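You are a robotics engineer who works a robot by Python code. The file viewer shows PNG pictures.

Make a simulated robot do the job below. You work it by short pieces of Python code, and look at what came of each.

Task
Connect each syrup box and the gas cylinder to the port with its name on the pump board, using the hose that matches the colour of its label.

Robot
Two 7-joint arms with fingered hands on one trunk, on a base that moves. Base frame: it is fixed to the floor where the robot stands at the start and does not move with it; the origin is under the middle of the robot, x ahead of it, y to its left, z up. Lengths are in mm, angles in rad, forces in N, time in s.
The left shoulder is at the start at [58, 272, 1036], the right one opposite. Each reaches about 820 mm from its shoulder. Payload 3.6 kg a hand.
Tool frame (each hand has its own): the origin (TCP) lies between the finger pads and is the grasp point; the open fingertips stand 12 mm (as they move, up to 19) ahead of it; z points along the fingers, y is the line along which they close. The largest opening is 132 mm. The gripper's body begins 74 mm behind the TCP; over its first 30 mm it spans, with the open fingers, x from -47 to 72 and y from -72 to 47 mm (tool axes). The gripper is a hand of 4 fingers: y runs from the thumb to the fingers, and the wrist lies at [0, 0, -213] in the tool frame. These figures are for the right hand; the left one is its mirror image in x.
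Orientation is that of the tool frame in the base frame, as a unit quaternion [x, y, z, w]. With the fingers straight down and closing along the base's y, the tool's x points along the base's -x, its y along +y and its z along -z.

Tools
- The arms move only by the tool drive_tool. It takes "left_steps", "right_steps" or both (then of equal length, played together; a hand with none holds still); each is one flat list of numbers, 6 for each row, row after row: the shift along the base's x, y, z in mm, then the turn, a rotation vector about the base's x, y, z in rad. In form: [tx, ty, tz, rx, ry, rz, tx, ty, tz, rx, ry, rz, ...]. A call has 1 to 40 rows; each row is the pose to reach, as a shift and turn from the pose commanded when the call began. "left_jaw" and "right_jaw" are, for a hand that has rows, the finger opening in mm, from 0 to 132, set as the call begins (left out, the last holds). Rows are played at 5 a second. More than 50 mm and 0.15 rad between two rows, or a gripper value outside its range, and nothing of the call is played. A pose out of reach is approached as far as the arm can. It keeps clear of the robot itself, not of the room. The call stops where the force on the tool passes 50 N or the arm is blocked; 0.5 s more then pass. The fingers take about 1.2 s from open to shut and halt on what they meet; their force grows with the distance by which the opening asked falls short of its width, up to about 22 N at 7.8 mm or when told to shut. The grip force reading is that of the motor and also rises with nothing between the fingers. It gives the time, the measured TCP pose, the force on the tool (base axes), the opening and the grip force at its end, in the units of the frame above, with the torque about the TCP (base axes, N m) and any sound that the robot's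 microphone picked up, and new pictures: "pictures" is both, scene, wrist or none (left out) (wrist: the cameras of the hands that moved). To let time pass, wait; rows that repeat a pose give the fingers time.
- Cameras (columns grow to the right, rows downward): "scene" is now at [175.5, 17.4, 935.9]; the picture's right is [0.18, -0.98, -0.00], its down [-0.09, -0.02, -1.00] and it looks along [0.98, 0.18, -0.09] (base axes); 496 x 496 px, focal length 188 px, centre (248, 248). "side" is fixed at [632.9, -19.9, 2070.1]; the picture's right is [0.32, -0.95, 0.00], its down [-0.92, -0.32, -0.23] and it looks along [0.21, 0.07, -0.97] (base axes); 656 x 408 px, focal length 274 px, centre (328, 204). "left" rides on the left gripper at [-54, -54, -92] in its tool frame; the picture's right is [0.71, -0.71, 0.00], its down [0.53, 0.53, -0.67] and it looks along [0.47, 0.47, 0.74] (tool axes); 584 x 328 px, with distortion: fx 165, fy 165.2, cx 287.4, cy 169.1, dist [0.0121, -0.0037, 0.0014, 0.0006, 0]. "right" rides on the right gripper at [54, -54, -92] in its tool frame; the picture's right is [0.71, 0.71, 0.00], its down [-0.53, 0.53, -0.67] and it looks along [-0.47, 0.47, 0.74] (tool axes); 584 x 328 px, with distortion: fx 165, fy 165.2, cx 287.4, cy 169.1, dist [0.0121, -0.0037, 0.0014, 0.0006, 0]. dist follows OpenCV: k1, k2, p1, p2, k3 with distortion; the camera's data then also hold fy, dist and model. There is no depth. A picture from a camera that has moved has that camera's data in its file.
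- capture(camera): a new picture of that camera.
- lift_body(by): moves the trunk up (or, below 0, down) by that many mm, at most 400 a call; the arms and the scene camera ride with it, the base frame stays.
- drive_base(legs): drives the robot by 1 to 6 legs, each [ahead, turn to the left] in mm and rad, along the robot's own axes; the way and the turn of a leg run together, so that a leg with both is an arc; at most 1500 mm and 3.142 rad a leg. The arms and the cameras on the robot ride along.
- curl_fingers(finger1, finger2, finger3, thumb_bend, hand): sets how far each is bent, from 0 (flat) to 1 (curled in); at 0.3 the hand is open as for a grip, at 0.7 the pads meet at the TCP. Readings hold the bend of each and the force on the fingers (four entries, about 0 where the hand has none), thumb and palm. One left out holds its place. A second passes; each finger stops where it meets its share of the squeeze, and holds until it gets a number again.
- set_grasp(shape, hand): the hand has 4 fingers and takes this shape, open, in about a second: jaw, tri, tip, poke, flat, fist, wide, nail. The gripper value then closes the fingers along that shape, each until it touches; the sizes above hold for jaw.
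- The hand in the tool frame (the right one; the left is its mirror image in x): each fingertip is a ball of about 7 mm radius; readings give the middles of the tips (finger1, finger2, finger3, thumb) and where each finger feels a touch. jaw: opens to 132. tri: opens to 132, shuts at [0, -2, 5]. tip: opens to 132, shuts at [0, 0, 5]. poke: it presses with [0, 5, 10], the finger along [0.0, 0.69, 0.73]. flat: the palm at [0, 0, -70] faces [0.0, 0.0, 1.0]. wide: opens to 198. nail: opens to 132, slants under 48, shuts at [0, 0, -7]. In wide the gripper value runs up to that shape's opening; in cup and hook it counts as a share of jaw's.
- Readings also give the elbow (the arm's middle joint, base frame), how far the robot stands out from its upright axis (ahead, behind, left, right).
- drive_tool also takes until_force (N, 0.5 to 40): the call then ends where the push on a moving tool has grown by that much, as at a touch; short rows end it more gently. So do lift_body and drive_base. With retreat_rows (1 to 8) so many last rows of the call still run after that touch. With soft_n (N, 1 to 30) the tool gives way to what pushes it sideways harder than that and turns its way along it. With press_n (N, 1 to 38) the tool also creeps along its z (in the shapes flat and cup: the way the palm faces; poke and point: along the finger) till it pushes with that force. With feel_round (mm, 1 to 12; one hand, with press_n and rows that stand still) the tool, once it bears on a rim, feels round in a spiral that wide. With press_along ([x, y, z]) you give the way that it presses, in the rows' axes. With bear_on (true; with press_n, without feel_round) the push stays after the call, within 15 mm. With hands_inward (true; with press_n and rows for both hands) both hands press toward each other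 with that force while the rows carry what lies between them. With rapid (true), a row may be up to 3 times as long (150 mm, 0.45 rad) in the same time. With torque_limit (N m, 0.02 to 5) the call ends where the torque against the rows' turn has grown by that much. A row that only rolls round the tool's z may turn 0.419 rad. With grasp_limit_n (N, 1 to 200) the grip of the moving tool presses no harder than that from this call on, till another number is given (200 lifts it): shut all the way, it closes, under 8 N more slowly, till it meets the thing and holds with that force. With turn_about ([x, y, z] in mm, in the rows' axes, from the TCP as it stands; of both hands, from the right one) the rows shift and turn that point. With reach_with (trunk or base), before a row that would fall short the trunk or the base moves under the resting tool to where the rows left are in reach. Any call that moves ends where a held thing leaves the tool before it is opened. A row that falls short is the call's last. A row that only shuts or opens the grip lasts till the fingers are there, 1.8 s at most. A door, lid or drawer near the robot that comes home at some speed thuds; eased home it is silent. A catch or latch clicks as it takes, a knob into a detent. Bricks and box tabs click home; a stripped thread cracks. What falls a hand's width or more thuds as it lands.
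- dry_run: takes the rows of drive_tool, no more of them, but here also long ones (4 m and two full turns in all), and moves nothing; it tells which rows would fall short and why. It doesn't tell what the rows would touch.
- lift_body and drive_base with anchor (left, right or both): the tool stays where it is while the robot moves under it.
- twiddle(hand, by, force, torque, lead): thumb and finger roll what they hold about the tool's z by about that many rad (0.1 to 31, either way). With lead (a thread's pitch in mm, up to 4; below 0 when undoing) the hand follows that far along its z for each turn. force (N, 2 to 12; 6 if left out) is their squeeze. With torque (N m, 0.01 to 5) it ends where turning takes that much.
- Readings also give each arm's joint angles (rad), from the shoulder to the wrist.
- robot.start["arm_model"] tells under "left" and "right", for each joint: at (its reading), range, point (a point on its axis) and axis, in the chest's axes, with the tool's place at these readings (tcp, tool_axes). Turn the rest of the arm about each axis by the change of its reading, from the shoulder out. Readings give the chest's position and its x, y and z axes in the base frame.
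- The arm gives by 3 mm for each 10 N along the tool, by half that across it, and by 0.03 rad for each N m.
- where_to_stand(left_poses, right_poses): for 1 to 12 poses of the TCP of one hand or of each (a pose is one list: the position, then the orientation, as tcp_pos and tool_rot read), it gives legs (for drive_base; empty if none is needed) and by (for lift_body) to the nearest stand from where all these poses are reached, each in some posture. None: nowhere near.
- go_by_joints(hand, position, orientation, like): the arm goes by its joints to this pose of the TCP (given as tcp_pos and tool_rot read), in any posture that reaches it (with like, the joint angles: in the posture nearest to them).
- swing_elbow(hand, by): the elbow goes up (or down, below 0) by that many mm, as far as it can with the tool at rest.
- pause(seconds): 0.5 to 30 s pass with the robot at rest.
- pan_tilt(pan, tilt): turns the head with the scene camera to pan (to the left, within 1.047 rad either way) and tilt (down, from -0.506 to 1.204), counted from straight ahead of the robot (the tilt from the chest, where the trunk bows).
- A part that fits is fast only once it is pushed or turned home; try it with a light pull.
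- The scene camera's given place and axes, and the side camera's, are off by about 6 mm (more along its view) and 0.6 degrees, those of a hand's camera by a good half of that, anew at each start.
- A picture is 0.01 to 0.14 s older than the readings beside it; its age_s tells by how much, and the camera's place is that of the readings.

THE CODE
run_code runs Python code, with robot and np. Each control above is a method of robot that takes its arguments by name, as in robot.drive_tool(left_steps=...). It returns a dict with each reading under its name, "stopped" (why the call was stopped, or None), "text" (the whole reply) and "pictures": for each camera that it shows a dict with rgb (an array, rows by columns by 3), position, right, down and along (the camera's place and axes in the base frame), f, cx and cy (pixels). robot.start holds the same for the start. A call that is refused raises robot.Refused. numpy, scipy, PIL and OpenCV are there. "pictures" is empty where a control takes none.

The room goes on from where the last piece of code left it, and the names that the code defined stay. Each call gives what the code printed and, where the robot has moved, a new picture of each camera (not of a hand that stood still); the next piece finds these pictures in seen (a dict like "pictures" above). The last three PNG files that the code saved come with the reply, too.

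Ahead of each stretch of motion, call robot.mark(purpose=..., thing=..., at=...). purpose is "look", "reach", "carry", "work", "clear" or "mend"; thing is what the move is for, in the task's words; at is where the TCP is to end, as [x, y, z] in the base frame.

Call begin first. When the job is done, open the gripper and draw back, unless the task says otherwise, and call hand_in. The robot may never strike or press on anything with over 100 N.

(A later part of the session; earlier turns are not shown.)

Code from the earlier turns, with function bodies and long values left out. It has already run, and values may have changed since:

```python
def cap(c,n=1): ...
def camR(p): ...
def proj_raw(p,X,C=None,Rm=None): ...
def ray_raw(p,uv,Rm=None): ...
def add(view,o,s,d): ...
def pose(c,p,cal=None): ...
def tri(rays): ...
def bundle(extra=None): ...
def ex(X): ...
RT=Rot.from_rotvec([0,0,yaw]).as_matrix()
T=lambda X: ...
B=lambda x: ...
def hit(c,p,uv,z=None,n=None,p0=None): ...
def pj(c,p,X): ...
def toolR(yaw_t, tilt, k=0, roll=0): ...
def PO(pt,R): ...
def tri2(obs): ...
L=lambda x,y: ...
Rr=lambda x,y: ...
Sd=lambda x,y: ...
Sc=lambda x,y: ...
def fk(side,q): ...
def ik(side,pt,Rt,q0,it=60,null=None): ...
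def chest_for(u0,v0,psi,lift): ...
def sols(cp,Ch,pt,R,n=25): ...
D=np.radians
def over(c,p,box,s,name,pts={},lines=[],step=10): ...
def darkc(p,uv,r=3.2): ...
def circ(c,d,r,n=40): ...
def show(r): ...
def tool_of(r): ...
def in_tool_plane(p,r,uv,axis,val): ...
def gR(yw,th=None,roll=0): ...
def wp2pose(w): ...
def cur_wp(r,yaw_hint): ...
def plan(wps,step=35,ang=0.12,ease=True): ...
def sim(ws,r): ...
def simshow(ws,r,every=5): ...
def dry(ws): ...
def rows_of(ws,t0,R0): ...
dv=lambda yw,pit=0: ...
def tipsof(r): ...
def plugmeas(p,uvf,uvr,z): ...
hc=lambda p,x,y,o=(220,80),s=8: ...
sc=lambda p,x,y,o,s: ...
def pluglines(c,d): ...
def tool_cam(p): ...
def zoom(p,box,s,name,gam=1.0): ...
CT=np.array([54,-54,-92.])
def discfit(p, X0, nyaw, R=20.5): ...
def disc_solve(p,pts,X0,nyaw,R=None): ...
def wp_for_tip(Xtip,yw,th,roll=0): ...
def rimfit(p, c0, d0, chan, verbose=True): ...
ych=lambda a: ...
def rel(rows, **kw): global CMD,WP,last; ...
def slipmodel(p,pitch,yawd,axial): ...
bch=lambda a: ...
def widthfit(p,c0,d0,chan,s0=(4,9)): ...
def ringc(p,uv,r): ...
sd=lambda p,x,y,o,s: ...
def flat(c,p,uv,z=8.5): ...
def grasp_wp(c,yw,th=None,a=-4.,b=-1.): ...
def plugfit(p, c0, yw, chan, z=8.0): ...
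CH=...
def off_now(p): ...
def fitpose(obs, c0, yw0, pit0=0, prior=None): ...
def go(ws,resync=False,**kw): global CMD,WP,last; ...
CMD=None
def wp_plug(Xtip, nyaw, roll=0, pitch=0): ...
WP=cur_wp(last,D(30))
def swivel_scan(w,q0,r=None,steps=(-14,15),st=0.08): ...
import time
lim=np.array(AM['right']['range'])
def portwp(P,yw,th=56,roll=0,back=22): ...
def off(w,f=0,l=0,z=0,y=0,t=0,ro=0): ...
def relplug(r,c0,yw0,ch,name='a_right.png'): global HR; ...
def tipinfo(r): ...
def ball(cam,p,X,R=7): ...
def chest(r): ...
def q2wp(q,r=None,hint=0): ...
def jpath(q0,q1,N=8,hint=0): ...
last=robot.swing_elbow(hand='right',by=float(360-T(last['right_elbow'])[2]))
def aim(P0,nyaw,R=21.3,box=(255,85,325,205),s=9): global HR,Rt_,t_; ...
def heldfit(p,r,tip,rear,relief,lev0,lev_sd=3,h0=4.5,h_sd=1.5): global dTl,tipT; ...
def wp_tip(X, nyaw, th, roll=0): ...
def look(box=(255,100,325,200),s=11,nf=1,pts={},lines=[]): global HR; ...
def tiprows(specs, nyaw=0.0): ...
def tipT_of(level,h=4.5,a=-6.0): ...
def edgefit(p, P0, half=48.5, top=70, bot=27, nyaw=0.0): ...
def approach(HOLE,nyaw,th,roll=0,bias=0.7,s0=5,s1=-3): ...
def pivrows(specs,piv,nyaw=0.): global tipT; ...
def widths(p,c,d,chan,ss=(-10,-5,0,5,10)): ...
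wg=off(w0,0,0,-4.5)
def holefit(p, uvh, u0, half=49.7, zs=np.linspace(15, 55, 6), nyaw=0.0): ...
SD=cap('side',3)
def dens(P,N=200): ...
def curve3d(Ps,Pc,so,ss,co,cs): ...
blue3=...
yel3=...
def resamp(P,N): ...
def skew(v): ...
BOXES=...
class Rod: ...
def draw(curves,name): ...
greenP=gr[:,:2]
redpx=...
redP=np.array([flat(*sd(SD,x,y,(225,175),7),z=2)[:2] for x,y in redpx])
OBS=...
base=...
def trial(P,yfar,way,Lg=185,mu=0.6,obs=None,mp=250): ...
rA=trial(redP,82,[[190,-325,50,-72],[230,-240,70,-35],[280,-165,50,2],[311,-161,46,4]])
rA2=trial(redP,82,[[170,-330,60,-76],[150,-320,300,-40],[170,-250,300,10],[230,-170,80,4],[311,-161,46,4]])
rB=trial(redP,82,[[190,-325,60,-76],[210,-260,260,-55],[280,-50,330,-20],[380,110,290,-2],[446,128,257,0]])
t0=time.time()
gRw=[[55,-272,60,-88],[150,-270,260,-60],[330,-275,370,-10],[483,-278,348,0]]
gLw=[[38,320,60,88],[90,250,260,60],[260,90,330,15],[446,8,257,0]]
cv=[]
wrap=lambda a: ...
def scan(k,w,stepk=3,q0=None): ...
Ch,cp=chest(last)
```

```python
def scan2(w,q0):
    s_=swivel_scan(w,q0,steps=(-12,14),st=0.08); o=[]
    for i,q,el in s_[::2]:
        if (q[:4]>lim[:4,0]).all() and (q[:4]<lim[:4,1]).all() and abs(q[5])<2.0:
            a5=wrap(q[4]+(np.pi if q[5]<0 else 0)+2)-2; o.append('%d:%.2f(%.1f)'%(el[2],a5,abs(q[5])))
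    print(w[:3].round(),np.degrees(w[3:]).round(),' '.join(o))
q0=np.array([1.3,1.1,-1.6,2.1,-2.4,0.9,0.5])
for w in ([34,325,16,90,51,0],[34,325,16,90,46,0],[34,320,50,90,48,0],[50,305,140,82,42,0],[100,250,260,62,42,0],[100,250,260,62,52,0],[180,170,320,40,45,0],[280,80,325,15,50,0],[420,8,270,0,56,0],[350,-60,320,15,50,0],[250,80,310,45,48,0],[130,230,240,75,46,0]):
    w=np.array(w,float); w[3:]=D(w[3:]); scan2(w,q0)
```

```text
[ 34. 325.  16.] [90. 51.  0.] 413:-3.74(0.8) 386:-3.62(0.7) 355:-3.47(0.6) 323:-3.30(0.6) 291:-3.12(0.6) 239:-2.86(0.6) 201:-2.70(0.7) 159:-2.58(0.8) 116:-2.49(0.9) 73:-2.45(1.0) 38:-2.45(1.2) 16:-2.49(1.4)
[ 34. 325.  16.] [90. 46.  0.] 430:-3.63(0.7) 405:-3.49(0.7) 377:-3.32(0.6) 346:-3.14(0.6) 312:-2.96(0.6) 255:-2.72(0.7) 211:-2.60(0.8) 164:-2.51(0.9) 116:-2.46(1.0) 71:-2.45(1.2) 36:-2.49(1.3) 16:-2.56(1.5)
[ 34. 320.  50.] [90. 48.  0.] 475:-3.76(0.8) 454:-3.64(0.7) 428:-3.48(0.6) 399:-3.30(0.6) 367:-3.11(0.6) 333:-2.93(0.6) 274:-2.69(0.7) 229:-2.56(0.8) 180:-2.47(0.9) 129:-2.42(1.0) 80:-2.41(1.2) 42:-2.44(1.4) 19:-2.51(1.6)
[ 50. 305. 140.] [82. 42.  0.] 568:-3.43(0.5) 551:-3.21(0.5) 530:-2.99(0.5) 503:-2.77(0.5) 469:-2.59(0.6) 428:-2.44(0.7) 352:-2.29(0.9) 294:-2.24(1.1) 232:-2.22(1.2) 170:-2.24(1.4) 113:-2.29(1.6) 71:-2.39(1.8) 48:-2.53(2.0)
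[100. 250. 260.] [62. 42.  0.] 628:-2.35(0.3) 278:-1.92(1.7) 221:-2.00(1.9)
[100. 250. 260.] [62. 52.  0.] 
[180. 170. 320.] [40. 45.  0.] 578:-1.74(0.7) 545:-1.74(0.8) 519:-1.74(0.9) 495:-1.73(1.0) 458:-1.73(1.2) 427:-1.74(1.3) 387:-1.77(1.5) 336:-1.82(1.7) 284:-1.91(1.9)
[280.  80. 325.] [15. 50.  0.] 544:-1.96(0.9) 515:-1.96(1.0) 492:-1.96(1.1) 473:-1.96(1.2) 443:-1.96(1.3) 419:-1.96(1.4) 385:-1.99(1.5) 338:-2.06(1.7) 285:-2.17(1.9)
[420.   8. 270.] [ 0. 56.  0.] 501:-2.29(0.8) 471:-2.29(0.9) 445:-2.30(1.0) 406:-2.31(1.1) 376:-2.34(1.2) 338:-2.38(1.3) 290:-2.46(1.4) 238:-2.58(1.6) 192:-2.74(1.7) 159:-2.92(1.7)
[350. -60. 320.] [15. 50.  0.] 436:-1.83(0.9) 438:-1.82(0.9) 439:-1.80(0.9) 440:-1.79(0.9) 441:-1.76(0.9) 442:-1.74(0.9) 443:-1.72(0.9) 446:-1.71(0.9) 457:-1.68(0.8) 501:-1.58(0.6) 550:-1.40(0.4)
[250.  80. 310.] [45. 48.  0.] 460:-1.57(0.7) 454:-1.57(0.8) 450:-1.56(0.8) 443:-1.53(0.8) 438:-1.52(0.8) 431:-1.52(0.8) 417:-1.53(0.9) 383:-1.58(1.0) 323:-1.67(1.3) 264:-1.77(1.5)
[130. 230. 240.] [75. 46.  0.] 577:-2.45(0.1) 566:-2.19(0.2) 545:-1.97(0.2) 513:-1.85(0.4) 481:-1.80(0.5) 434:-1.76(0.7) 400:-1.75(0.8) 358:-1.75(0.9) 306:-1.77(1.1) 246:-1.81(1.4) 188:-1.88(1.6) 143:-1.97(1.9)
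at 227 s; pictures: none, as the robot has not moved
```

```python
def qfor(w,zel,q0,branch=1):
    s_=swivel_scan(w,q0,steps=(-16,18),st=0.05)
    ok=[a for a in s_ if (a[1]>lim[:,0]).all() and (a[1]<lim[:,1]).all() and np.sign(a[1][5])==branch]
    return min(ok,key=lambda a:abs(a[2][2]-zel))[1]
def body(q,r=None):
    # spheres along upper arm, forearm and hand: centre (table), radius
    r=last if r is None else r; Ch,cp=chest(r); p,Rm,pts,_=fk('right',q); f=lambda X:T(Ch@X+cp); sh,el,wr=f(pts[1]),f(pts[3]),f(pts[5]); tc=f(p); z=(Ch@Rm[:,2])@RT
    S=[(sh+(el-sh)*k,58) for k in np.linspace(0.3,1,5)]+[(el+(wr-el)*k,48) for k in np.linspace(0.15,1,7)]+[(tc-z*d,rr) for d,rr in((170,35),(130,42),(90,55),(55,50),(25,45),(0,30))]
    S.append((f(p+Rm@CT),22)); return S
def clear(q,obs=None):
    obs=OBS if obs is None else obs; S=body(q); o={}
    o['hose']=min(np.linalg.norm(obs-c,axis=1).min()-rr-3.5 for c,rr in S)
    o['box']=min(np.linalg.norm(np.maximum(0,np.maximum(np.array(lo)-c,c-np.array(hi))))-rr for c,rr in S for lo,hi in BOXES)
    o['wall']=min(c[1]+385-rr for c,rr in S); o['table']=min(c[2]-rr for c,rr in S[:-4]); return {k:round(v) for k,v in o.items()}
def jpath(q0,q1,N=10,hint=0,obs=None):
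    for f in np.linspace(0,1,N+1):
        q=q0*(1-f)+q1*f; w,el,wr=q2wp(q,hint=hint); hint=w[3]; print('%.2f'%f,w[:3].round(),np.degrees(w[3:]).round(),'elbow',el.round(),clear(q,obs))
def simc(ws,every=3,obs=None,r=None):
    o=sim(ws,last if r is None else r)
    for i,(q,e,el,wr) in enumerate(o):
        if i%every==0 or i==len(o)-1 or e>2e-3: print(i,ws[i][:3].round(),q,'err%.3f'%e,'el',el.round(),clear(q,obs))
    return o
cG,dG=fitpose([(*sd(SD,137,852,(225,175),7),0,0.5),(*sd(SD,97,852,(225,175),7),27.25,0.7),(*sd(SD,178,850,(225,175),7),-23.25,0.7)],[34,323,8],D(90),0,prior=lambda x:[(x[2]-8)/0.2,x[4]/0.02])
wret=np.array([400,-108,295,D(0),D(55),0]); w0=WP.copy(); w0[0]-=4
o_=sim(plan([w0,off(w0,-9,0,0.5),wret]),last); qa=o_[-1][0]
wv=np.array([55,300,130,D(84),D(44),0]); qb=qfor(wv,270,np.array([1.2,0.9,-1.5,2.3,-2.3,1.0,0.2])); print(qa,qb)
jpath(qa,qb)
```

```text
centre [ 35.   322.31   8.  ] yaw 89.9 pitch -0.0 sd [1.48 1.55 0.2  4.66 1.14] res [ 0.5 -0.2 -0.3  0.1 -0.4  0.1  0.  -0. ]
[ 1.71  1.87 -1.65  1.97 -2.12  0.87  0.33] [ 1.12  0.96 -1.16  2.46 -2.26  1.01 -0.06]
0.00 [ 400. -108.  295.] [-0. 55.  0.] elbow [  -6. -287.  438.] {'hose': 3, 'box': 34, 'wall': 40, 'table': 295}
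0.10 [392. -50. 272.] [ 8. 52. -4.] elbow [  19. -273.  437.] {'hose': 15, 'box': 42, 'wall': 54, 'table': 275}
0.20 [377.   6. 246.] [17. 50. -7.] elbow [  44. -257.  432.] {'hose': 59, 'box': 35, 'wall': 70, 'table': 253}
0.30 [354.  58. 220.] [26. 47. -9.] elbow [  66. -241.  422.] {'hose': 89, 'box': 21, 'wall': 86, 'table': 230}
0.40 [324. 107. 195.] [35. 44. -9.] elbow [  87. -225.  410.] {'hose': 37, 'box': 35, 'wall': 102, 'table': 207}
0.50 [288. 151. 172.] [44. 42. -9.] elbow [ 105. -207.  394.] {'hose': -3, 'box': 69, 'wall': 120, 'table': 187}
0.60 [246. 191. 153.] [53. 40. -8.] elbow [ 121. -189.  374.] {'hose': -26, 'box': 104, 'wall': 138, 'table': 170}
0.70 [201. 226. 138.] [61. 39. -6.] elbow [ 133. -171.  353.] {'hose': -10, 'box': 146, 'wall': 156, 'table': 156}
0.80 [153. 256. 129.] [69. 40. -4.] elbow [ 143. -153.  329.] {'hose': 11, 'box': 174, 'wall': 174, 'table': 147}
0.90 [104. 280. 126.] [77. 41. -2.] elbow [ 148. -135.  303.] {'hose': 44, 'box': 154, 'wall': 192, 'table': 143}
1.00 [ 55. 300. 130.] [84. 44.  0.] elbow [ 150. -118.  277.] {'hose': 79, 'box': 139, 'wall': 209, 'table': 143}
at 227 s; pictures: none, as the robot has not moved
```

```python
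g=grasp_wp([35,323,8],D(90),D(50),a=-7,b=-3.5); hov=off(g,-9,0,30)
for wv,ze in ((np.array([125,295,235,D(76),D(44),0]),330),(np.array([125,295,235,D(76),D(44),0]),290)):
    qb=qfor(wv,ze,np.array([1.2,0.9,-1.5,2.3,-2.3,1.0,0.2])); print(qb); jpath(qa,qb,8)
    fake=dict(last); fake['right_joint angles']=list(qb)
    simc(plan([wv,np.array([62,312,130,D(86),D(46),0]),hov,g],step=40),2,r=fake)
```

```text
[ 1.24  1.03 -0.85  2.32 -1.88  1.15 -0.16]
0.00 [ 400. -108.  295.] [-0. 55.  0.] elbow [  -6. -287.  438.] {'hose': 3, 'box': 34, 'wall': 40, 'table': 295}
0.12 [392. -37. 286.] [ 9. 53. -3.] elbow [  23. -270.  438.] {'hose': 33, 'box': 42, 'wall': 57, 'table': 288}
0.25 [373.  31. 273.] [19. 50. -5.] elbow [  50. -252.  433.] {'hose': 89, 'box': 61, 'wall': 75, 'table': 279}
0.38 [345.  94. 260.] [29. 47. -6.] elbow [  75. -232.  424.] {'hose': 68, 'box': 58, 'wall': 95, 'table': 269}
0.50 [309. 150. 247.] [39. 45. -6.] elbow [  98. -211.  411.] {'hose': 14, 'box': 72, 'wall': 116, 'table': 259}
0.62 [267. 199. 237.] [49. 43. -5.] elbow [ 117. -190.  393.] {'hose': 13, 'box': 98, 'wall': 137, 'table': 251}
0.75 [221. 239. 231.] [58. 42. -4.] elbow [ 133. -169.  373.] {'hose': 46, 'box': 139, 'wall': 158, 'table': 246}
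0.88 [173. 271. 231.] [67. 43. -2.] elbow [ 145. -147.  349.] {'hose': 83, 'box': 182, 'wall': 180, 'table': 245}
1.00 [125. 295. 235.] [76. 44. -0.] elbow [ 154. -126.  324.] {'hose': 111, 'box': 162, 'wall': 201, 'table': 248}
0 [117. 297. 224.] [ 1.22  1.01 -0.87  2.34 -1.91  1.14 -0.16] err0.000 el [ 154. -124.  316.] {'hose': 107, 'box': 157, 'wall': 203, 'table': 238}
2 [ 81. 308. 168.] [ 1.1   0.94 -0.97  2.4  -2.09  1.08 -0.18] err0.000 el [ 150. -117.  274.] {'hose': 87, 'box': 138, 'wall': 210, 'table': 181}
4 [ 52. 313. 107.] [ 0.95  0.88 -1.08  2.4  -2.31  0.99 -0.24] err0.000 el [ 134. -120.  224.] {'hose': 75, 'box': 136, 'wall': 207, 'table': 117}
6 [ 35. 317.  43.] [ 0.78  0.84 -1.18  2.32 -2.51  0.83 -0.33] err0.000 el [ 107. -130.  177.] {'hose': 72, 'box': 160, 'wall': 197, 'table': 49}
8 [ 35. 325.  16.] [ 0.74  0.79 -1.21  2.25 -2.56  0.79 -0.35] err0.000 el [ 100. -124.  161.] {'hose': 62, 'box': 167, 'wall': 203, 'table': 22}
[ 1.12  0.93 -0.71  2.32 -1.9   1.29 -0.21]
0.00 [ 400. -108.  295.] [-0. 55.  0.] elbow [  -6. -287.  438.] {'hose': 3, 'box': 34, 'wall': 40, 'table': 295}
0.12 [392. -34. 285.] [10. 52. -4.] elbow [  26. -268.  438.] {'hose': 35, 'box': 42, 'wall': 59, 'table': 288}
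0.25 [372.  36. 270.] [20. 49. -6.] elbow [  56. -248.  430.] {'hose': 94, 'box': 59, 'wall': 79, 'table': 277}
0.38 [343. 101. 254.] [30. 46. -7.] elbow [  83. -226.  417.] {'hose': 59, 'box': 55, 'wall': 101, 'table': 265}
0.50 [305. 158. 241.] [40. 43. -7.] elbow [ 107. -204.  399.] {'hose': 4, 'box': 71, 'wall': 123, 'table': 254}
0.62 [262. 206. 231.] [50. 42. -6.] elbow [ 126. -181.  376.] {'hose': 15, 'box': 101, 'wall': 146, 'table': 246}
0.75 [216. 245. 226.] [59. 41. -4.] elbow [ 140. -158.  349.] {'hose': 47, 'box': 143, 'wall': 169, 'table': 243}
0.88 [169. 274. 228.] [68. 42. -2.] elbow [ 150. -136.  319.] {'hose': 85, 'box': 162, 'wall': 191, 'table': 243}
1.00 [125. 295. 235.] [76. 44. -0.] elbow [ 153. -113.  286.] {'hose': 111, 'box': 141, 'wall': 214, 'table': 228}
0 [117. 297. 224.] [ 1.11  0.92 -0.73  2.34 -1.93  1.27 -0.21] err0.000 el [ 153. -112.  279.] {'hose': 107, 'box': 138, 'wall': 215, 'table': 221}
2 [ 81. 308. 168.] [ 0.99  0.86 -0.83  2.4  -2.09  1.2  -0.26] err0.000 el [ 142. -110.  237.] {'hose': 87, 'box': 132, 'wall': 217, 'table': 179}
4 [ 52. 313. 107.] [ 0.83  0.82 -0.96  2.4  -2.29  1.08 -0.34] err0.000 el [ 120. -118.  191.] {'hose': 75, 'box': 147, 'wall': 209, 'table': 117}
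6 [ 35. 317.  43.] [ 0.67  0.79 -1.06  2.32 -2.46  0.91 -0.45] err0.000 el [  88. -133.  150.] {'hose': 72, 'box': 179, 'wall': 194, 'table': 49}
8 [ 35. 325.  16.] [ 0.63  0.74 -1.1   2.25 -2.51  0.86 -0.48] err0.000 el [  79. -127.  136.] {'hose': 63, 'box': 188, 'wall': 200, 'table': 22}
at 227 s; pictures: none, as the robot has not moved
```

```python
wret=np.array([402,-104,305,D(2),D(55),0])
wv=np.array([125,295,250,D(76),D(44),0]); qb=qfor(wv,345,np.array([1.2,0.9,-1.5,2.3,-2.3,1.0,0.2])); print(qb)
robot.mark(purpose='clear',thing='yellow hose plug in the LEMON pump',at=[float(x) for x in wp2pose(wret)[0]])
r=rel([[0,0,0],[-3,0,0],[-11,0,1]],right_jaw=40,grasp_limit_n=16)
r=go(plan([WP,wret],step=25,ease=False))
robot.mark(purpose='reach',thing='left plug of the green hose',at=[float(x) for x in wp2pose(g)[0]])
def gj(w,q):
    global last,CMD,WP
    p,R=wp2pose(w); last=robot.go_by_joints(hand='right',position=[float(x) for x in p],orientation=[float(x) for x in R.as_quat()],like=[float(x) for x in q])
    show(last); CMD=None; WP=cur_wp(last,w[3]); print(' pinch',WP[:3],np.degrees(WP[3:])); return last
r=gj(wv,qb)
ws=plan([WP,np.array([62,312,130,D(86),D(46),0]),hov],step=40)
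o_=simc(ws,2)
assert max(x[1] for x in o_)<2e-3 and min(x[0][4] for x in o_)>-2.75
r=go(ws)
HR=cap('right',2)
c,yw=plugfit(HR,[35,323],D(90),CH['g'])
over('right',HR,(200,80,390,260),6,'a_right.png',{},pluglines(B(c),dv(yw)))
print(off_now(HR))
```

```text
[ 1.33  1.07 -0.91  2.32 -1.82  1.1  -0.14]
stopped None | t 230.2
 tcp(T) [ 427.47 -111.18  269.7 ] F(T) [ 0.18 -0.39  1.2 ] tq(T) [0.04 0.02 0.  ] elbow(T) [  14. -275.  434.]
 q [ 1.62  1.79 -1.68  1.89 -2.32  0.79  0.52] w 40.1 gf 0.0 jaw bend [0.58, 0.58, 0.58, 0.58] ff [0.0, 0.0, 0.0, 0.1, 0.1, 0.0]
 tips [[27.5, -0.5, 4.9], [-0.4, 26.8, 5.2], [-26.3, 0.2, 4.9], [-0.2, -27.8, 5.9]]
 >> right joints allow a turn about the tool's z of: [2.443, -3.491]
 pinch [ 431.74 -111.32  267.11] ypr [-2.   58.78  0.15]
stopped None | t 231.1
 tcp(T) [ 397.27 -102.29  308.8 ] F(T) [-0.    0.85  0.1 ] tq(T) [ 0.04 -0.    0.01] elbow(T) [  -6. -286.  444.]
 q [ 1.71  1.87 -1.61  1.95 -2.06  0.87  0.26] w 40.1 gf 0.0 jaw bend [0.58, 0.58, 0.58, 0.58] ff [0.0, 0.0, 0.0, 0.1, 0.0, 0.1]
 tips [[27.5, -0.5, 4.9], [-0.4, 26.8, 5.2], [-26.3, 0.2, 4.9], [0.3, -26.4, 5.8]]
 >> right joints allow a turn about the tool's z of: [2.618, -3.142]
 pinch [ 401.37 -102.14  305.93] ypr deg [ 1.91 55.01  0.14]
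stopped None | t 233.2
 tcp(T) [125.25 292.69 253.9 ] F(T) [ 0.44  0.05 -0.4 ] tq(T) [-0.01 -0.01  0.03] elbow(T) [ 150. -126.  347.]
 q [ 1.32  1.06 -0.89  2.31 -1.82  1.13 -0.15] w 40.1 gf 0.0 jaw bend [0.58, 0.58, 0.58, 0.58] ff [0.0, 0.0, 0.1, 0.1, 0.0, 0.1]
 tips [[27.5, -0.5, 4.9], [-0.4, 26.8, 5.2], [-26.3, 0.2, 4.9], [0.3, -26.4, 5.8]]
 pinch [126.1  296.05 250.3 ] [76.03 43.89 -0.22]
0 [118. 298. 238.] [ 1.29  1.05 -0.91  2.33 -1.86  1.11 -0.15] err0.000 el [ 153. -125.  340.] {'hose': 117, 'box': 172, 'wall': 202, 'table': 252}
2 [ 83. 308. 176.] [ 1.16  0.97 -1.01  2.4  -2.07  1.04 -0.15] err0.000 el [ 152. -118.  294.] {'hose': 91, 'box': 146, 'wall': 209, 'table': 188}
4 [ 54. 313. 110.] [ 1.    0.9  -1.13  2.4  -2.31  0.96 -0.2 ] err0.000 el [ 139. -118.  240.] {'hose': 74, 'box': 135, 'wall': 209, 'table': 120}
6 [ 37. 316.  55.] [ 0.85  0.86 -1.21  2.34 -2.5   0.83 -0.27] err0.000 el [ 118. -127.  196.] {'hose': 77, 'box': 149, 'wall': 200, 'table': 61}
7 [ 35. 316.  46.] [ 0.82  0.85 -1.22  2.33 -2.52  0.81 -0.28] err0.000 el [ 114. -129.  190.] {'hose': 73, 'box': 153, 'wall': 198, 'table': 52}
stopped None | t 235.9
 tcp(T) [ 34.72 311.77  49.3 ] F(T) [-0.66  0.24 -0.5 ] tq(T) [-0.04 -0.02 -0.03] elbow(T) [ 111. -130.  186.]
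 q [ 0.81  0.85 -1.21  2.34 -2.52  0.82 -0.28] w 40.1 gf 0.0 jaw bend [0.58, 0.58, 0.58, 0.58] ff [0.0, 0.0, 0.1, 0.1, 0.0, 0.0]
 tips [[27.5, -0.5, 4.9], [-0.4, 26.8, 5.2], [-26.3, 0.2, 4.9], [0.3, -26.4, 5.8]]
 >> right joints allow a turn about the tool's z of: [4.189, -3.316]
 pinch [ 34.72 315.61  46.1 ] ypr deg [89.9  50.22  0.23]
 plug [ 33.16 322.03   8.  ] yaw 92.2 widths [18.1 17.8 18.1 18.5 18.6]
[ 0.24  1.16 -0.47]
at 236 s; pictures: scene, right, side, a_right.png
```

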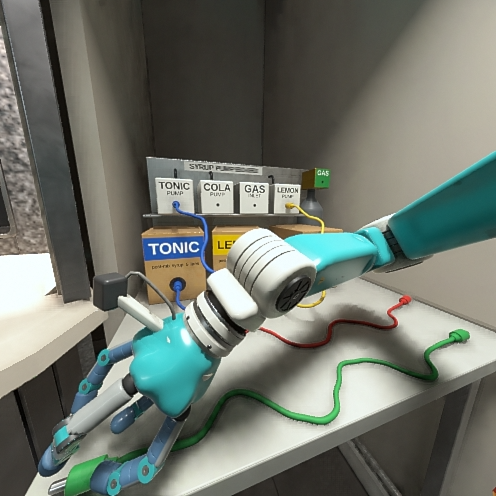

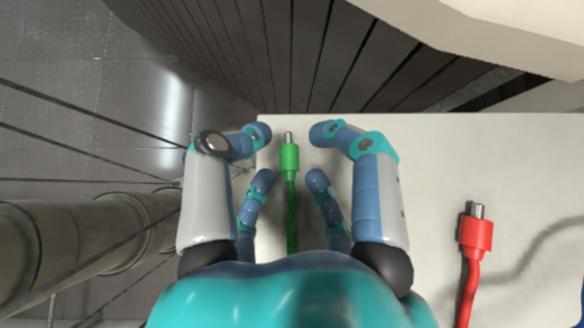

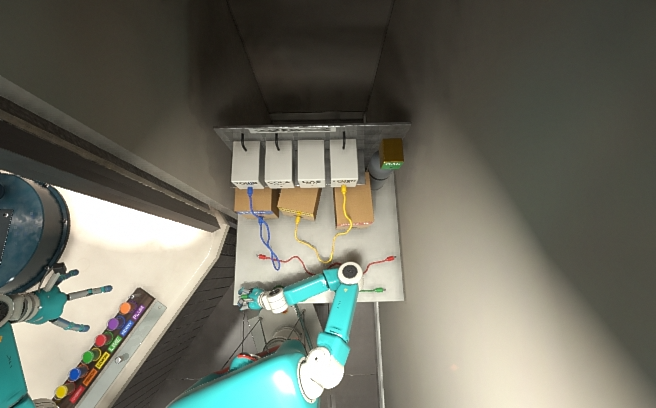

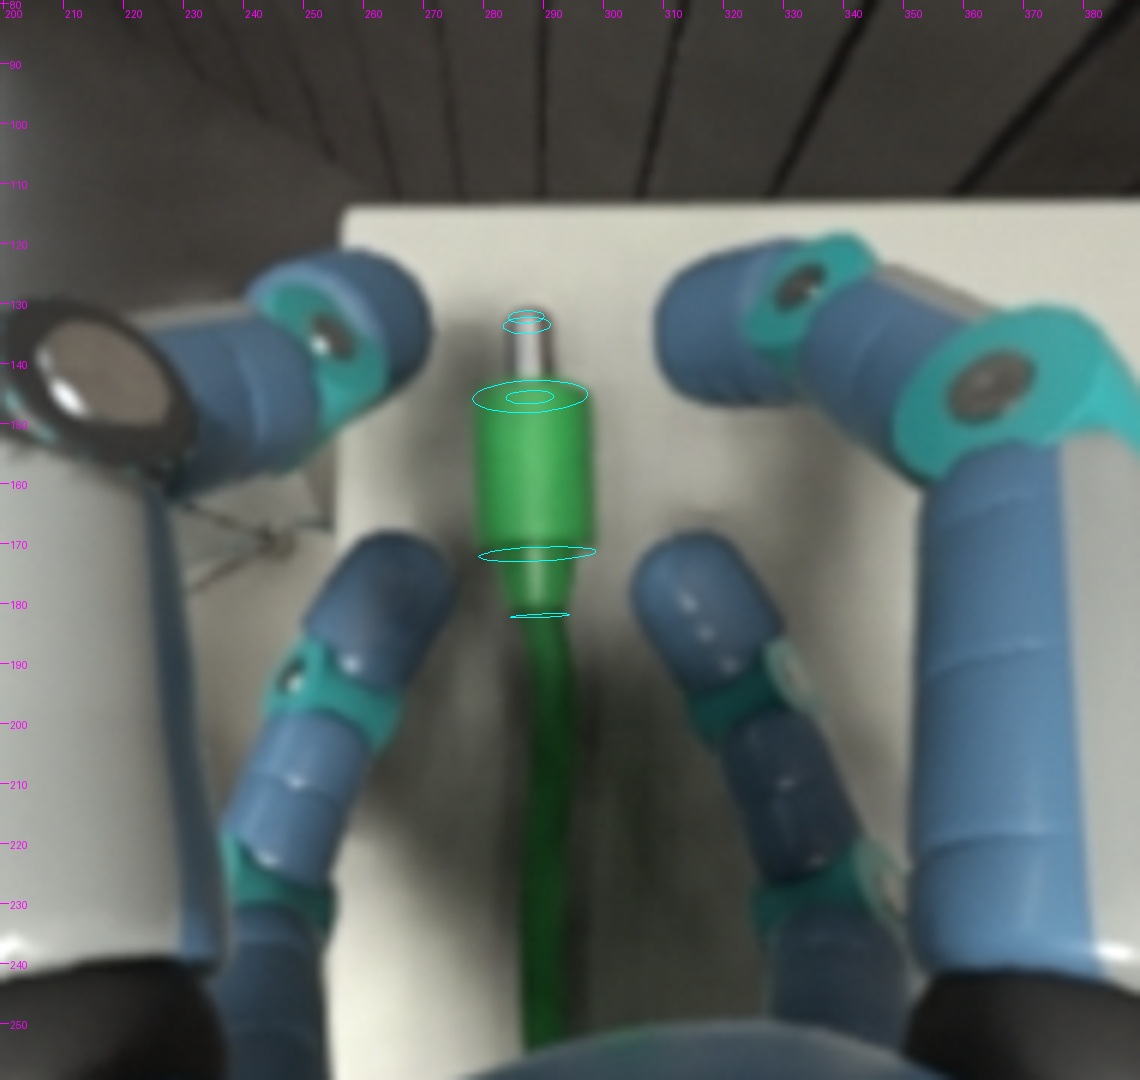

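```python
def pick(c,yw,th=51,a=-6):
    global g,wg,r
    cc=c+off_now(HR)*np.array([1,1,0])
    g=grasp_wp(cc,yw,D(th),a=a,b=-3.5); print(g)
    r=go(plan([WP,off(g,0,0,11)],step=10,ease=False))
    r=go([off(g,0,0,z) for z in (8,6,4.5,3,2,1,0,-1,-2,-3)],until_force=2.5)
    assert r['stopped']
    w0=WP.copy(); w0[[0,1,3,4,5]]=g[[0,1,3,4,5]]
    r=go([off(w0,0,0,-1.5),off(w0,0,0,-3)])
    wg=off(w0,0,0,-4.5)
    assert r['right_finger forces'][1]>1 and r['right_finger forces'][2]>1
    assert all(abs(r['right_touch'][i][2]-9)<3 for i in (1,2)) if isinstance(r.get('right_touch'),list) and r['right_touch'][1] is not None and not isinstance(r['right_touch'][1],str) else True
    r=go([wg]*7,right_jaw=7,grasp_limit_n=16); tipinfo(r)
    look(box=(255,110,325,210),s=10)
pick(c,D(91))
```

```text
[ 33.35 326.43  15.92   1.59   0.89   0.  ]
stopped None | t 236.9
 tcp(T) [ 32.2  321.35  29.4 ] F(T) [-0.16 -0.15 -0.1 ] tq(T) [-0.01  0.03  0.02] elbow(T) [ 104. -124.  174.]
 q [ 0.78  0.81 -1.23  2.27 -2.55  0.77 -0.32] w 40.1 gf 0.0 jaw bend [0.58, 0.58, 0.58, 0.58] ff [0.0, 0.0, 0.0, 0.0, 0.0, 0.1]
 tips [[27.5, -0.5, 4.9], [-0.4, 26.8, 5.2], [-26.3, 0.2, 4.9], [0.3, -26.4, 5.8]]
 >> right joints allow a turn about the tool's z of: [4.189, -3.142]
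 pinch [ 32.14 325.23  26.25] ypr deg [90.83 50.9   0.19]
stopped stopped in row 6 (right hand): the force on the tool changed by as much as was asked; the commanded pose now lies on the row's line, as far along as the tool got | t 238.7
 tcp(T) [ 32.67 321.17  21.6 ] F(T) [ 0.24 -0.51  2.4 ] tq(T) [-0.   -0.01 -0.01] elbow(T) [ 103. -124.  169.]
 q [ 0.77  0.81 -1.24  2.26 -2.56  0.75 -0.33] w 39.7 gf 0.1 jaw bend [0.58, 0.58, 0.58, 0.58] ff [0.1, 1.9, 0.7, 0.0, 0.1, 0.0]
 tips [[27.5, -0.5, 4.9], [0.6, 26.1, 5.2], [-25.4, -0.3, 5.6], [0.3, -26.4, 5.8]]
 >> right_touch: [-, [-3.1, 31.5, 9.7], [-31.2, 4.2, 9.2], -]
 >> right joints allow a turn about the tool's z of: [4.014, -3.142]
 >> stopped in row 6 (right hand): the force on the tool changed by as much as was asked; the commanded pose now lies on the row's line, as far along as the tool got
 pinch [ 32.59 325.06  18.45] ypr deg [90.94 51.02  0.29]
stopped None | t 239.5
 tcp(T) [ 33.36 323.59  20.4 ] F(T) [-0.35 -1.79  6.6 ] tq(T) [-0.1  -0.07  0.02] elbow(T) [ 102. -122.  166.]
 q [ 0.77  0.8  -1.24  2.25 -2.56  0.75 -0.34] w 38.5 gf 0.1 jaw bend [0.58, 0.59, 0.59, 0.59] ff [0.0, 3.2, 2.8, 0.0, 0.0, 0.0]
 tips [[27.5, -0.5, 4.9], [0.6, 26.1, 5.2], [-25.4, -0.3, 5.6], [0.3, -26.4, 5.8]]
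 >> right_touch: [-, [-4.0, 31.6, 9.7], [-31.0, 3.6, 8.8], -]
 >> right joints allow a turn about the tool's z of: [4.014, -3.142]
 pinch [ 33.28 327.47  17.25] ypr deg [90.94 51.02  0.29]
stopped None | t 241.0
 tcp(T) [ 32.97 322.55  19.2 ] F(T) [-0.47 -0.68  2.7 ] tq(T) [ 0.08 -0.01  0.  ] elbow(T) [ 101. -127.  166.]
 q [ 0.76  0.8  -1.24  2.24 -2.57  0.74 -0.34] w 13.9 gf 15.8 jaw bend [0.71, 0.63, 0.62, 0.68] ff [12.7, 19.1, 20.3, 0.1, 10.1, 0.1]
 tips [[7.2, 0.3, 2.0], [0.1, 18.6, 5.7], [-19.2, 0.0, 6.1], [0.4, -5.9, 2.2]]
 >> right_mean force: [0.28, -0.15, 3.44]
 >> right_touch: [[6.2, 1.7, 6.9], [-2.2, 15.6, 5.0], [-16.2, 1.9, 6.2], [0.2, -2.0, 4.3]]
 >> right joints allow a turn about the tool's z of: [4.014, -3.142]
 pinch [ 32.91 326.44  16.06] ypr deg [90.81 51.07  0.23]
 tips x',y',z [[4.9, 5.3, 2.0], [-13.1, 13.2, 5.7], [-13.6, -13.6, 6.1], [4.5, -3.9, 2.2]] lower dist 26.8
at 241 s; pictures: scene, right, side, a_right.png
```

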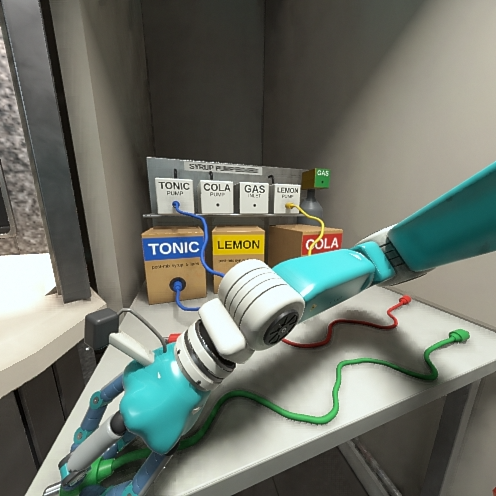

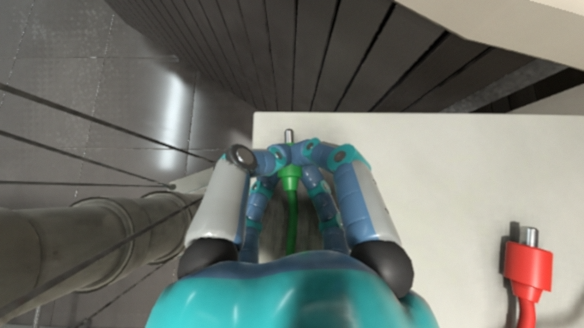

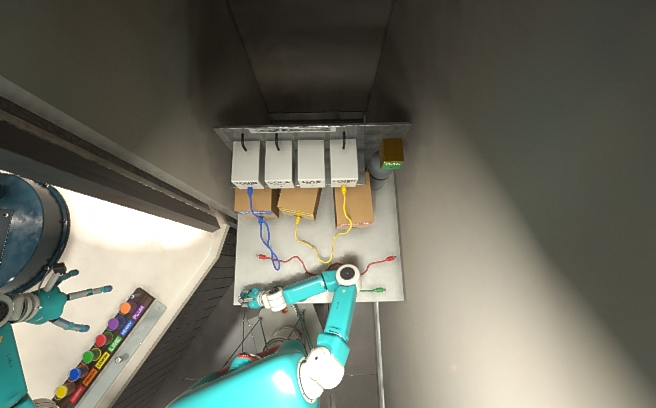

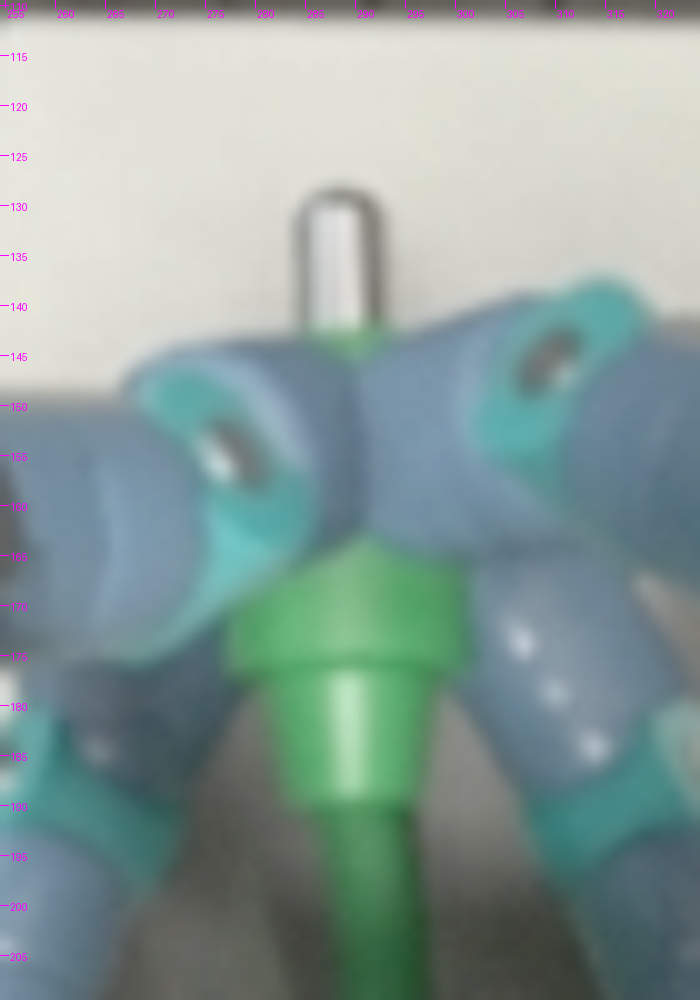

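```python
HL=HR
PH=np.array([461,7.7,256.5])
tipT,dTl=tipT_of(58,h=2.5,a=-7.5); OFF=np.zeros(3)
wpre=wp_tip(B(PH+[-15,0,5]),0,D(58)); print(wpre)
way=[off(wg,0,0,12),np.array([60,312,125,D(87),D(46),0]),np.array([140,262,250,D(70),D(45),0]),np.array([260,160,320,D(38),D(50),0]),np.array([375,42,298,D(6),D(57),0]),wpre]
ws=plan(way,step=36,ang=0.11)
o_=simc(ws,2)
cv=[]
for Lg,mp,mu,col in((185,250,0.6,'black'),(230,100,0.4,'gray')):
    r2=trial(greenP,-90,[[w[0],w[1],w[2]-8,np.degrees(w[3])] for w in way]+[[447,8,257,0]],Lg=Lg,mp=mp,mu=mu); cv+=[(P,col,1) for P in r2.track[::10]]+[(r2.track[-1],col,3)]
draw(base+cv,'a_sim.png')
```

```text
[419.41   7.7  270.17   0.     1.01   0.  ]
0 [ 36. 325.  40.] [ 0.82  0.82 -1.22  2.29 -2.51  0.8  -0.32] err0.000 el [ 113. -121.  182.] {'hose': 66, 'box': 154, 'wall': 206, 'table': 45}
2 [ 53. 316. 106.] [ 0.99  0.89 -1.12  2.38 -2.29  0.95 -0.23] err0.000 el [ 138. -116.  235.] {'hose': 75, 'box': 135, 'wall': 211, 'table': 116}
4 [ 80. 301. 168.] [ 1.12  0.99 -1.    2.42 -2.09  1.02 -0.17] err0.000 el [ 147. -128.  285.] {'hose': 83, 'box': 146, 'wall': 199, 'table': 180}
6 [116. 278. 223.] [ 1.21  1.11 -0.89  2.4  -1.92  1.08 -0.12] err0.000 el [ 144. -149.  329.] {'hose': 95, 'box': 173, 'wall': 178, 'table': 235}
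8 [160. 247. 268.] [ 1.27  1.23 -0.81  2.36 -1.81  1.14 -0.06] err0.000 el [ 130. -174.  360.] {'hose': 108, 'box': 203, 'wall': 153, 'table': 279}
10 [205. 210. 301.] [ 1.29  1.34 -0.76  2.31 -1.8   1.18  0.02] err0.000 el [ 112. -199.  380.] {'hose': 102, 'box': 184, 'wall': 128, 'table': 292}
12 [248. 171. 319.] [ 1.28  1.42 -0.74  2.27 -1.86  1.21  0.12] err0.000 el [  97. -217.  389.] {'hose': 87, 'box': 163, 'wall': 110, 'table': 295}
14 [289. 131. 318.] [ 1.24  1.48 -0.76  2.24 -1.98  1.24  0.23] err0.000 el [  85. -230.  390.] {'hose': 83, 'box': 138, 'wall': 97, 'table': 295}
16 [327.  89. 311.] [ 1.19  1.5  -0.79  2.2  -2.14  1.28  0.36] err0.000 el [  79. -238.  387.] {'hose': 100, 'box': 107, 'wall': 89, 'table': 293}
18 [374.  43. 298.] [ 1.14  1.5  -0.83  2.1  -2.29  1.29  0.45] err0.000 el [  79. -240.  378.] {'hose': 111, 'box': 60, 'wall': 87, 'table': 290}
20 [413.  12. 275.] [ 1.09  1.47 -0.86  1.98 -2.38  1.24  0.47] err0.000 el [  82. -238.  365.] {'hose': 75, 'box': 21, 'wall': 89, 'table': 270}
21 [419.   8. 270.] [ 1.08  1.47 -0.87  1.96 -2.4   1.23  0.47] err0.000 el [  83. -238.  363.] {'hose': 69, 'box': 15, 'wall': 89, 'table': 266}
far plug [  47. -267.    5. -120.    0.]
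far plug [  21. -309.    6. -137.  -14.]
at 241 s; pictures: a_sim.png
```

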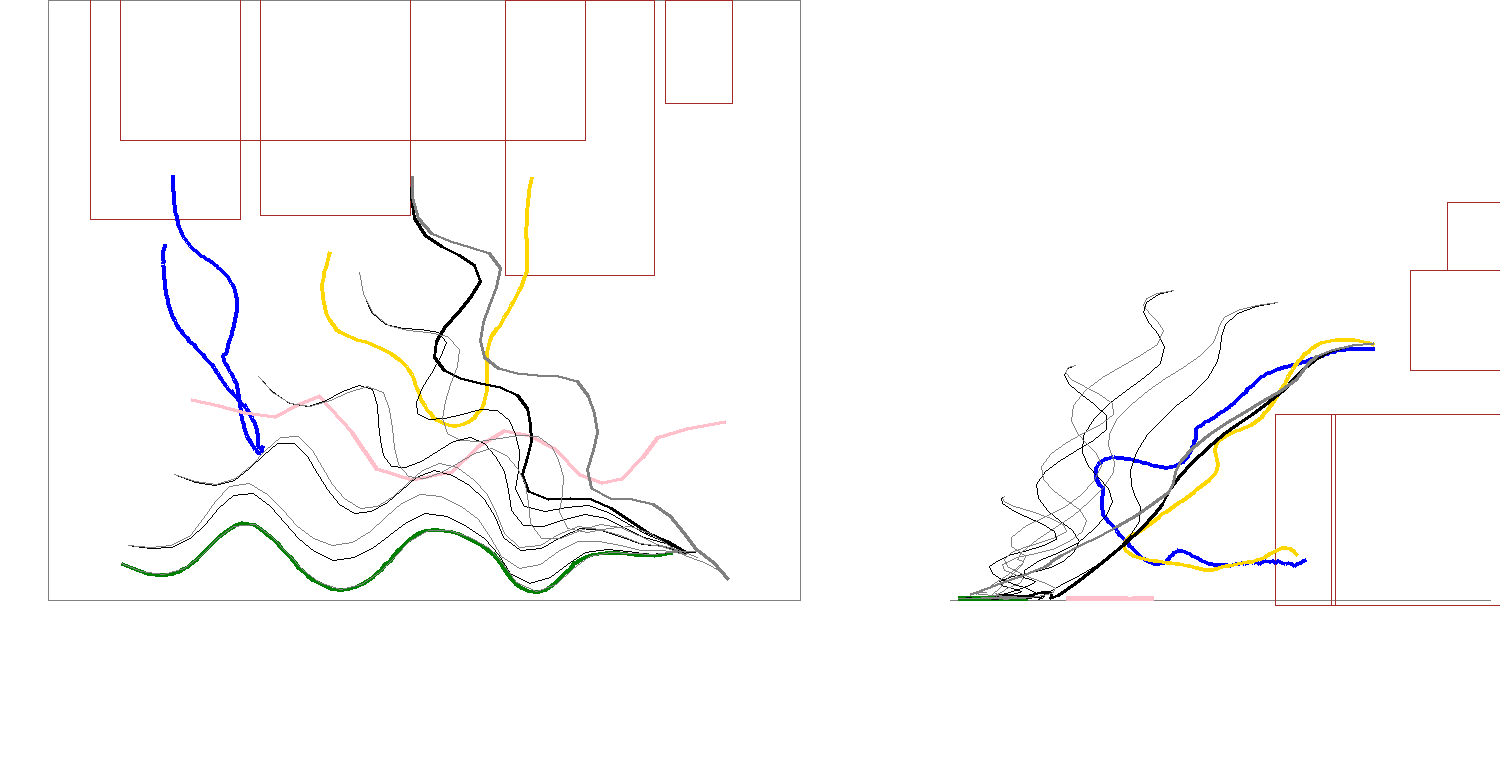

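```python
way=[off(wg,0,0,12),np.array([62,314,125,D(87),D(46),0]),np.array([148,268,250,D(68),D(45),0]),np.array([275,168,322,D(36),D(50),0]),np.array([382,46,300,D(6),D(57),0]),wpre]
ws=plan(way,step=36,ang=0.11); o_=sim(ws,last); assert max(x[1] for x in o_)<2e-3
robot.mark(purpose='carry',thing='green hose plug to the GAS inlet',at=[float(x) for x in wp2pose(wpre)[0]])
def liftcheck():
    global r
    r=go([off(wg,0,0,1),off(wg,0,0,4),off(wg,0,0,12)]); tipinfo(r)
    tp=np.array(r['right_fingertips']); ld=np.linalg.norm(tp[1]-tp[2]); ff=r['right_finger forces']
    assert 24<ld<32 and ff[1]>5 and ff[2]>5
liftcheck()
r=go(ws); tipinfo(r)
look(box=(245,90,335,210),s=9)
```

```text
stopped None | t 242.1
 tcp(T) [ 32.73 323.61  28.9 ] F(T) [ 0.34  0.62 -1.2 ] tq(T) [ 0.01 -0.    0.02] elbow(T) [ 106. -126.  171.]
 q [ 0.78  0.81 -1.23  2.27 -2.55  0.77 -0.33] w 12.6 gf 11.5 jaw bend [0.71, 0.63, 0.62, 0.68] ff [0.0, 16.3, 16.3, 0.0, 0.0, 0.0]
 tips [[7.2, 0.3, 2.0], [0.1, 18.6, 5.7], [-19.2, 0.0, 6.1], [0.3, -6.4, 2.3]]
 >> right_touch: [-, [-2.2, 14.9, 5.4], [-15.9, 2.1, 6.4], -]
 >> right joints allow a turn about the tool's z of: [4.014, -3.142]
 pinch [ 32.66 327.49  25.75] ypr deg [90.74 50.92  0.24]
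 tips x',y',z [[4.9, 5.3, 2.0], [-13.1, 13.2, 5.7], [-13.6, -13.6, 6.1], [4.7, -4.3, 2.3]] lower dist 26.8
stopped None | t 247.7
 tcp(T) [414.75   9.75 273.3 ] F(T) [ 0.31  0.84 -1.1 ] tq(T) [ 0.03 -0.02  0.02] elbow(T) [  80. -236.  360.]
 q [ 1.06  1.45 -0.84  1.96 -2.41  1.25  0.46] w 13.0 gf 11.0 jaw bend [0.72, 0.63, 0.62, 0.68] ff [0.0, 15.9, 16.2, 0.0, 0.1, 0.0]
 tips [[5.9, 0.0, 0.7], [0.1, 18.6, 5.7], [-19.0, 0.5, 7.0], [0.4, -6.9, 2.9]]
 >> right_touch: [-, [-2.3, 15.4, 5.9], [-16.0, 1.1, 6.2], -]
 >> right joints allow a turn about the tool's z of: [3.142, -3.665]
 pinch [419.     9.75 270.67] ypr deg [ 0.15 58.23 -0.22]
 tips x',y',z [[4.2, 4.2, 0.7], [-13.1, 13.2, 5.7], [-13.8, -13.1, 7.0], [5.2, -4.6, 2.9]] lower dist 26.3
at 248 s; pictures: scene, right, side, a_right.png
```

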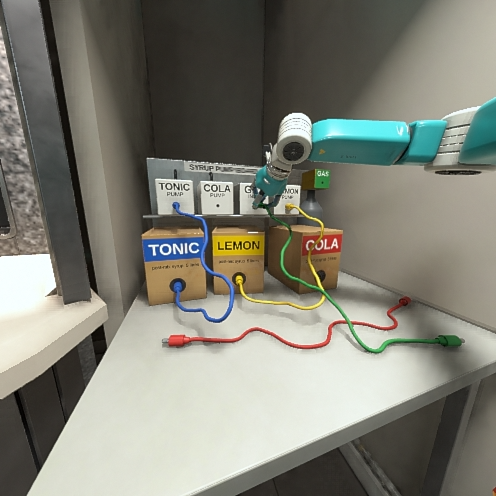

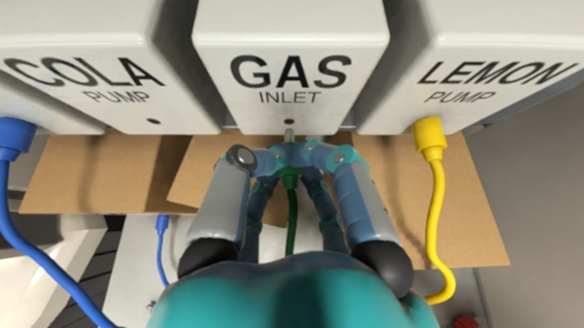

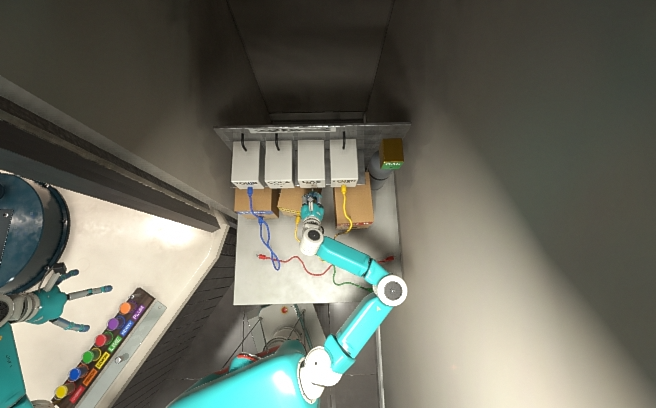

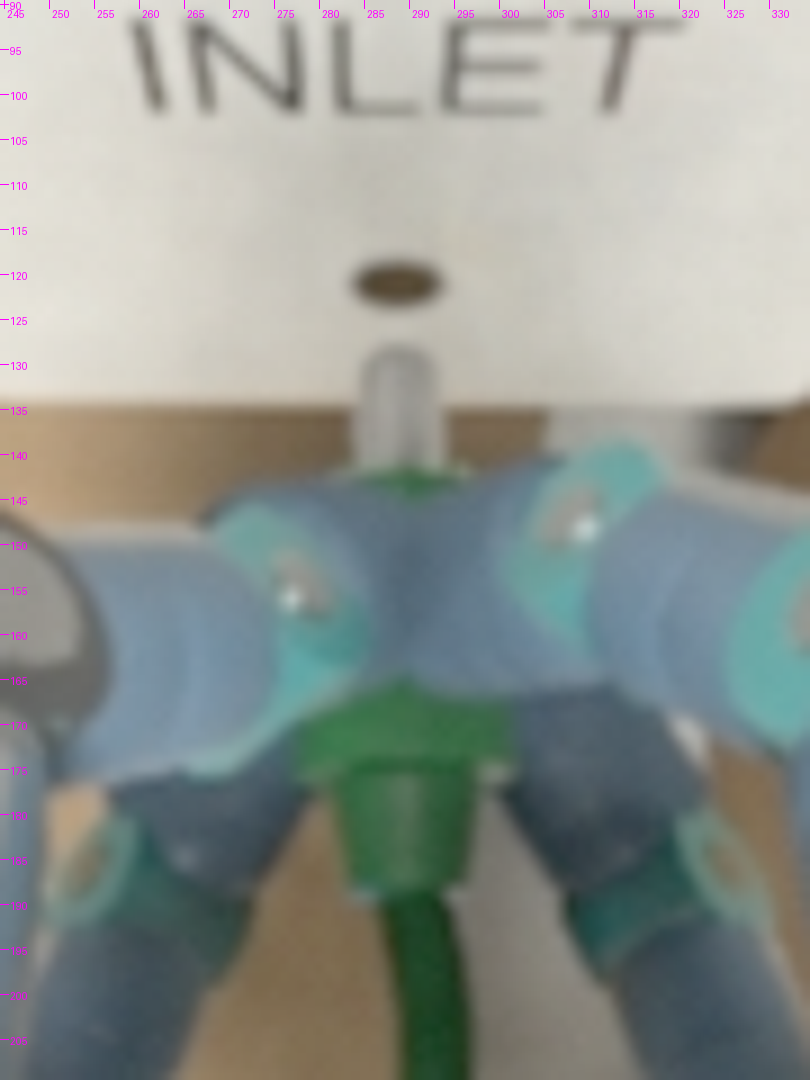

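```python
uvh,dia=darkc(HR,(289.2,121.5),6.5); print(uvh,dia)
H0=holefit(HR,uvh,460.5,zs=np.linspace(-5,50,8))
c1,d1=heldfit(HR,r,(289.2,129.8),(289.9,176.4),(290.2,189.0),53,lev_sd=1.5,h0=1.5,h_sd=1.5)
print('off',off_now(HR))
q2=dict(HR); q2['rgb']=(255*(HR['rgb']/255.)**0.7).astype(np.uint8)
over('right',q2,(255,110,325,200),12,'a_right2.png',{'h':H0},pluglines(c1,d1)+[circ(H0,dv(0),4.25)])
assert abs(T(H0)[0]-461)<3.5 and abs(T(H0)[2]-256)<4
HOLE=H0; n=dv(0); OFF=CMD[0]-tool_cam(HR)[0]
wa_=approach(HOLE,D(0),D(55.5),bias=0.8,s0=4,s1=-2)
robot.mark(purpose='work',thing='green hose plug into the GAS inlet',at=[float(x) for x in wp2pose(wp_tip(HOLE+n*14,0,D(55.5)))[0]])
r=go(plan([WP,wa_[0]],step=6,ang=0.05,ease=False))
r=go(wa_[1:],until_force=2.5); tipinfo(r)
look(box=(270,120,310,150),s=25)
print([w[:3].round(1) for w in wa_])
```

```text
[289.23 121.59] 7.4157111220990855
 edges [array([0.1, 0.1, 0.1, 0.2, 0.3, 0.2, 0.2, 0.2]), array([-0.4, -0.2, -0.3, -0.1, -0.1, -0.2, -0. , -0.1])] hole [460.71  10.37 256.1 ]
 centre [420.55  10.21 262.11] yaw 0.7 pitch 4.7 sd [0.43 0.23 1.08 0.58 1.26] res [-0.  -0.3  0.1  0.3 -0.1  0.  -0.4  0.4]
 tipT [ 4.57 -6.62 33.81] level 53.58615701423429 pinch a -7.538951373093901 tip(T) [447.7   10.55 264.36]
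off [ 0.4  -1.46 -2.57]
ray [ 1.    0.01 -1.97]
stopped None | t 249.0
 tcp(T) [423.9    8.27 276.8 ] F(T) [ 0.56 -0.21  0.1 ] tq(T) [-0.   -0.04  0.01] elbow(T) [  89. -227.  361.]
 q [ 1.09  1.42 -0.84  1.89 -2.35  1.27  0.41] w 13.0 gf 11.0 jaw bend [0.72, 0.63, 0.62, 0.68] ff [0.0, 16.0, 16.3, 0.0, 0.1, 0.1]
 tips [[5.9, 0.0, 0.7], [0.1, 18.6, 5.7], [-19.0, 0.5, 7.0], [0.1, -6.5, 2.9]]
 >> right_touch: [-, [-2.1, 15.5, 5.7], [-16.7, 2.1, 5.9], -]
 >> right joints allow a turn about the tool's z of: [3.316, -3.665]
 pinch [428.02   8.22 273.96] ypr deg [-0.72 55.43  0.01]
stopped stopped in row 6 (right hand): the force on the tool changed by as much as was asked; the commanded pose now lies on the row's line, as far along as the tool got | t 251.2
 tcp(T) [428.17   9.13 269.5 ] F(T) [-1.78  0.66  0.9 ] tq(T) [ 0.   -0.05  0.  ] elbow(T) [  91. -231.  357.]
 q [ 1.08  1.41 -0.84  1.88 -2.37  1.25  0.41] w 13.3 gf 13.4 jaw bend [0.72, 0.63, 0.62, 0.68] ff [0.1, 17.4, 18.2, 0.0, 0.0, 0.0]
 tips [[5.9, 0.0, 0.7], [0.1, 18.6, 5.7], [-19.0, 0.5, 7.0], [-0.2, -5.9, 2.2]]
 >> right_touch: [-, [-1.6, 14.6, 5.1], [-15.5, 2.1, 5.9], -]
 >> right joints allow a turn about the tool's z of: [3.316, -3.665]
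 >> stopped in row 6 (right hand): the force on the tool changed by as much as was asked; the commanded pose now lies on the row's line, as far along as the tool got
 pinch [432.31   9.09 266.69] ypr deg [-0.46 55.75 -0.16]
 tips x',y',z [[4.2, 4.2, 0.7], [-13.1, 13.2, 5.7], [-13.8, -13.1, 7.0], [4.0, -4.3, 2.2]] lower dist 26.3
[array([428.9,   7.7, 272. ]), array([429.9,   7.8, 270. ]), array([430.9,   7.8, 268.1]), array([431.9,   7.8, 266.1]), array([432.9,   7.8, 264.1]), array([433.9,   7.8, 262.2]), array([434.9,   7.8, 260.2])]
at 251 s; pictures: scene, right, side, a_right2.png, a_right.png
```

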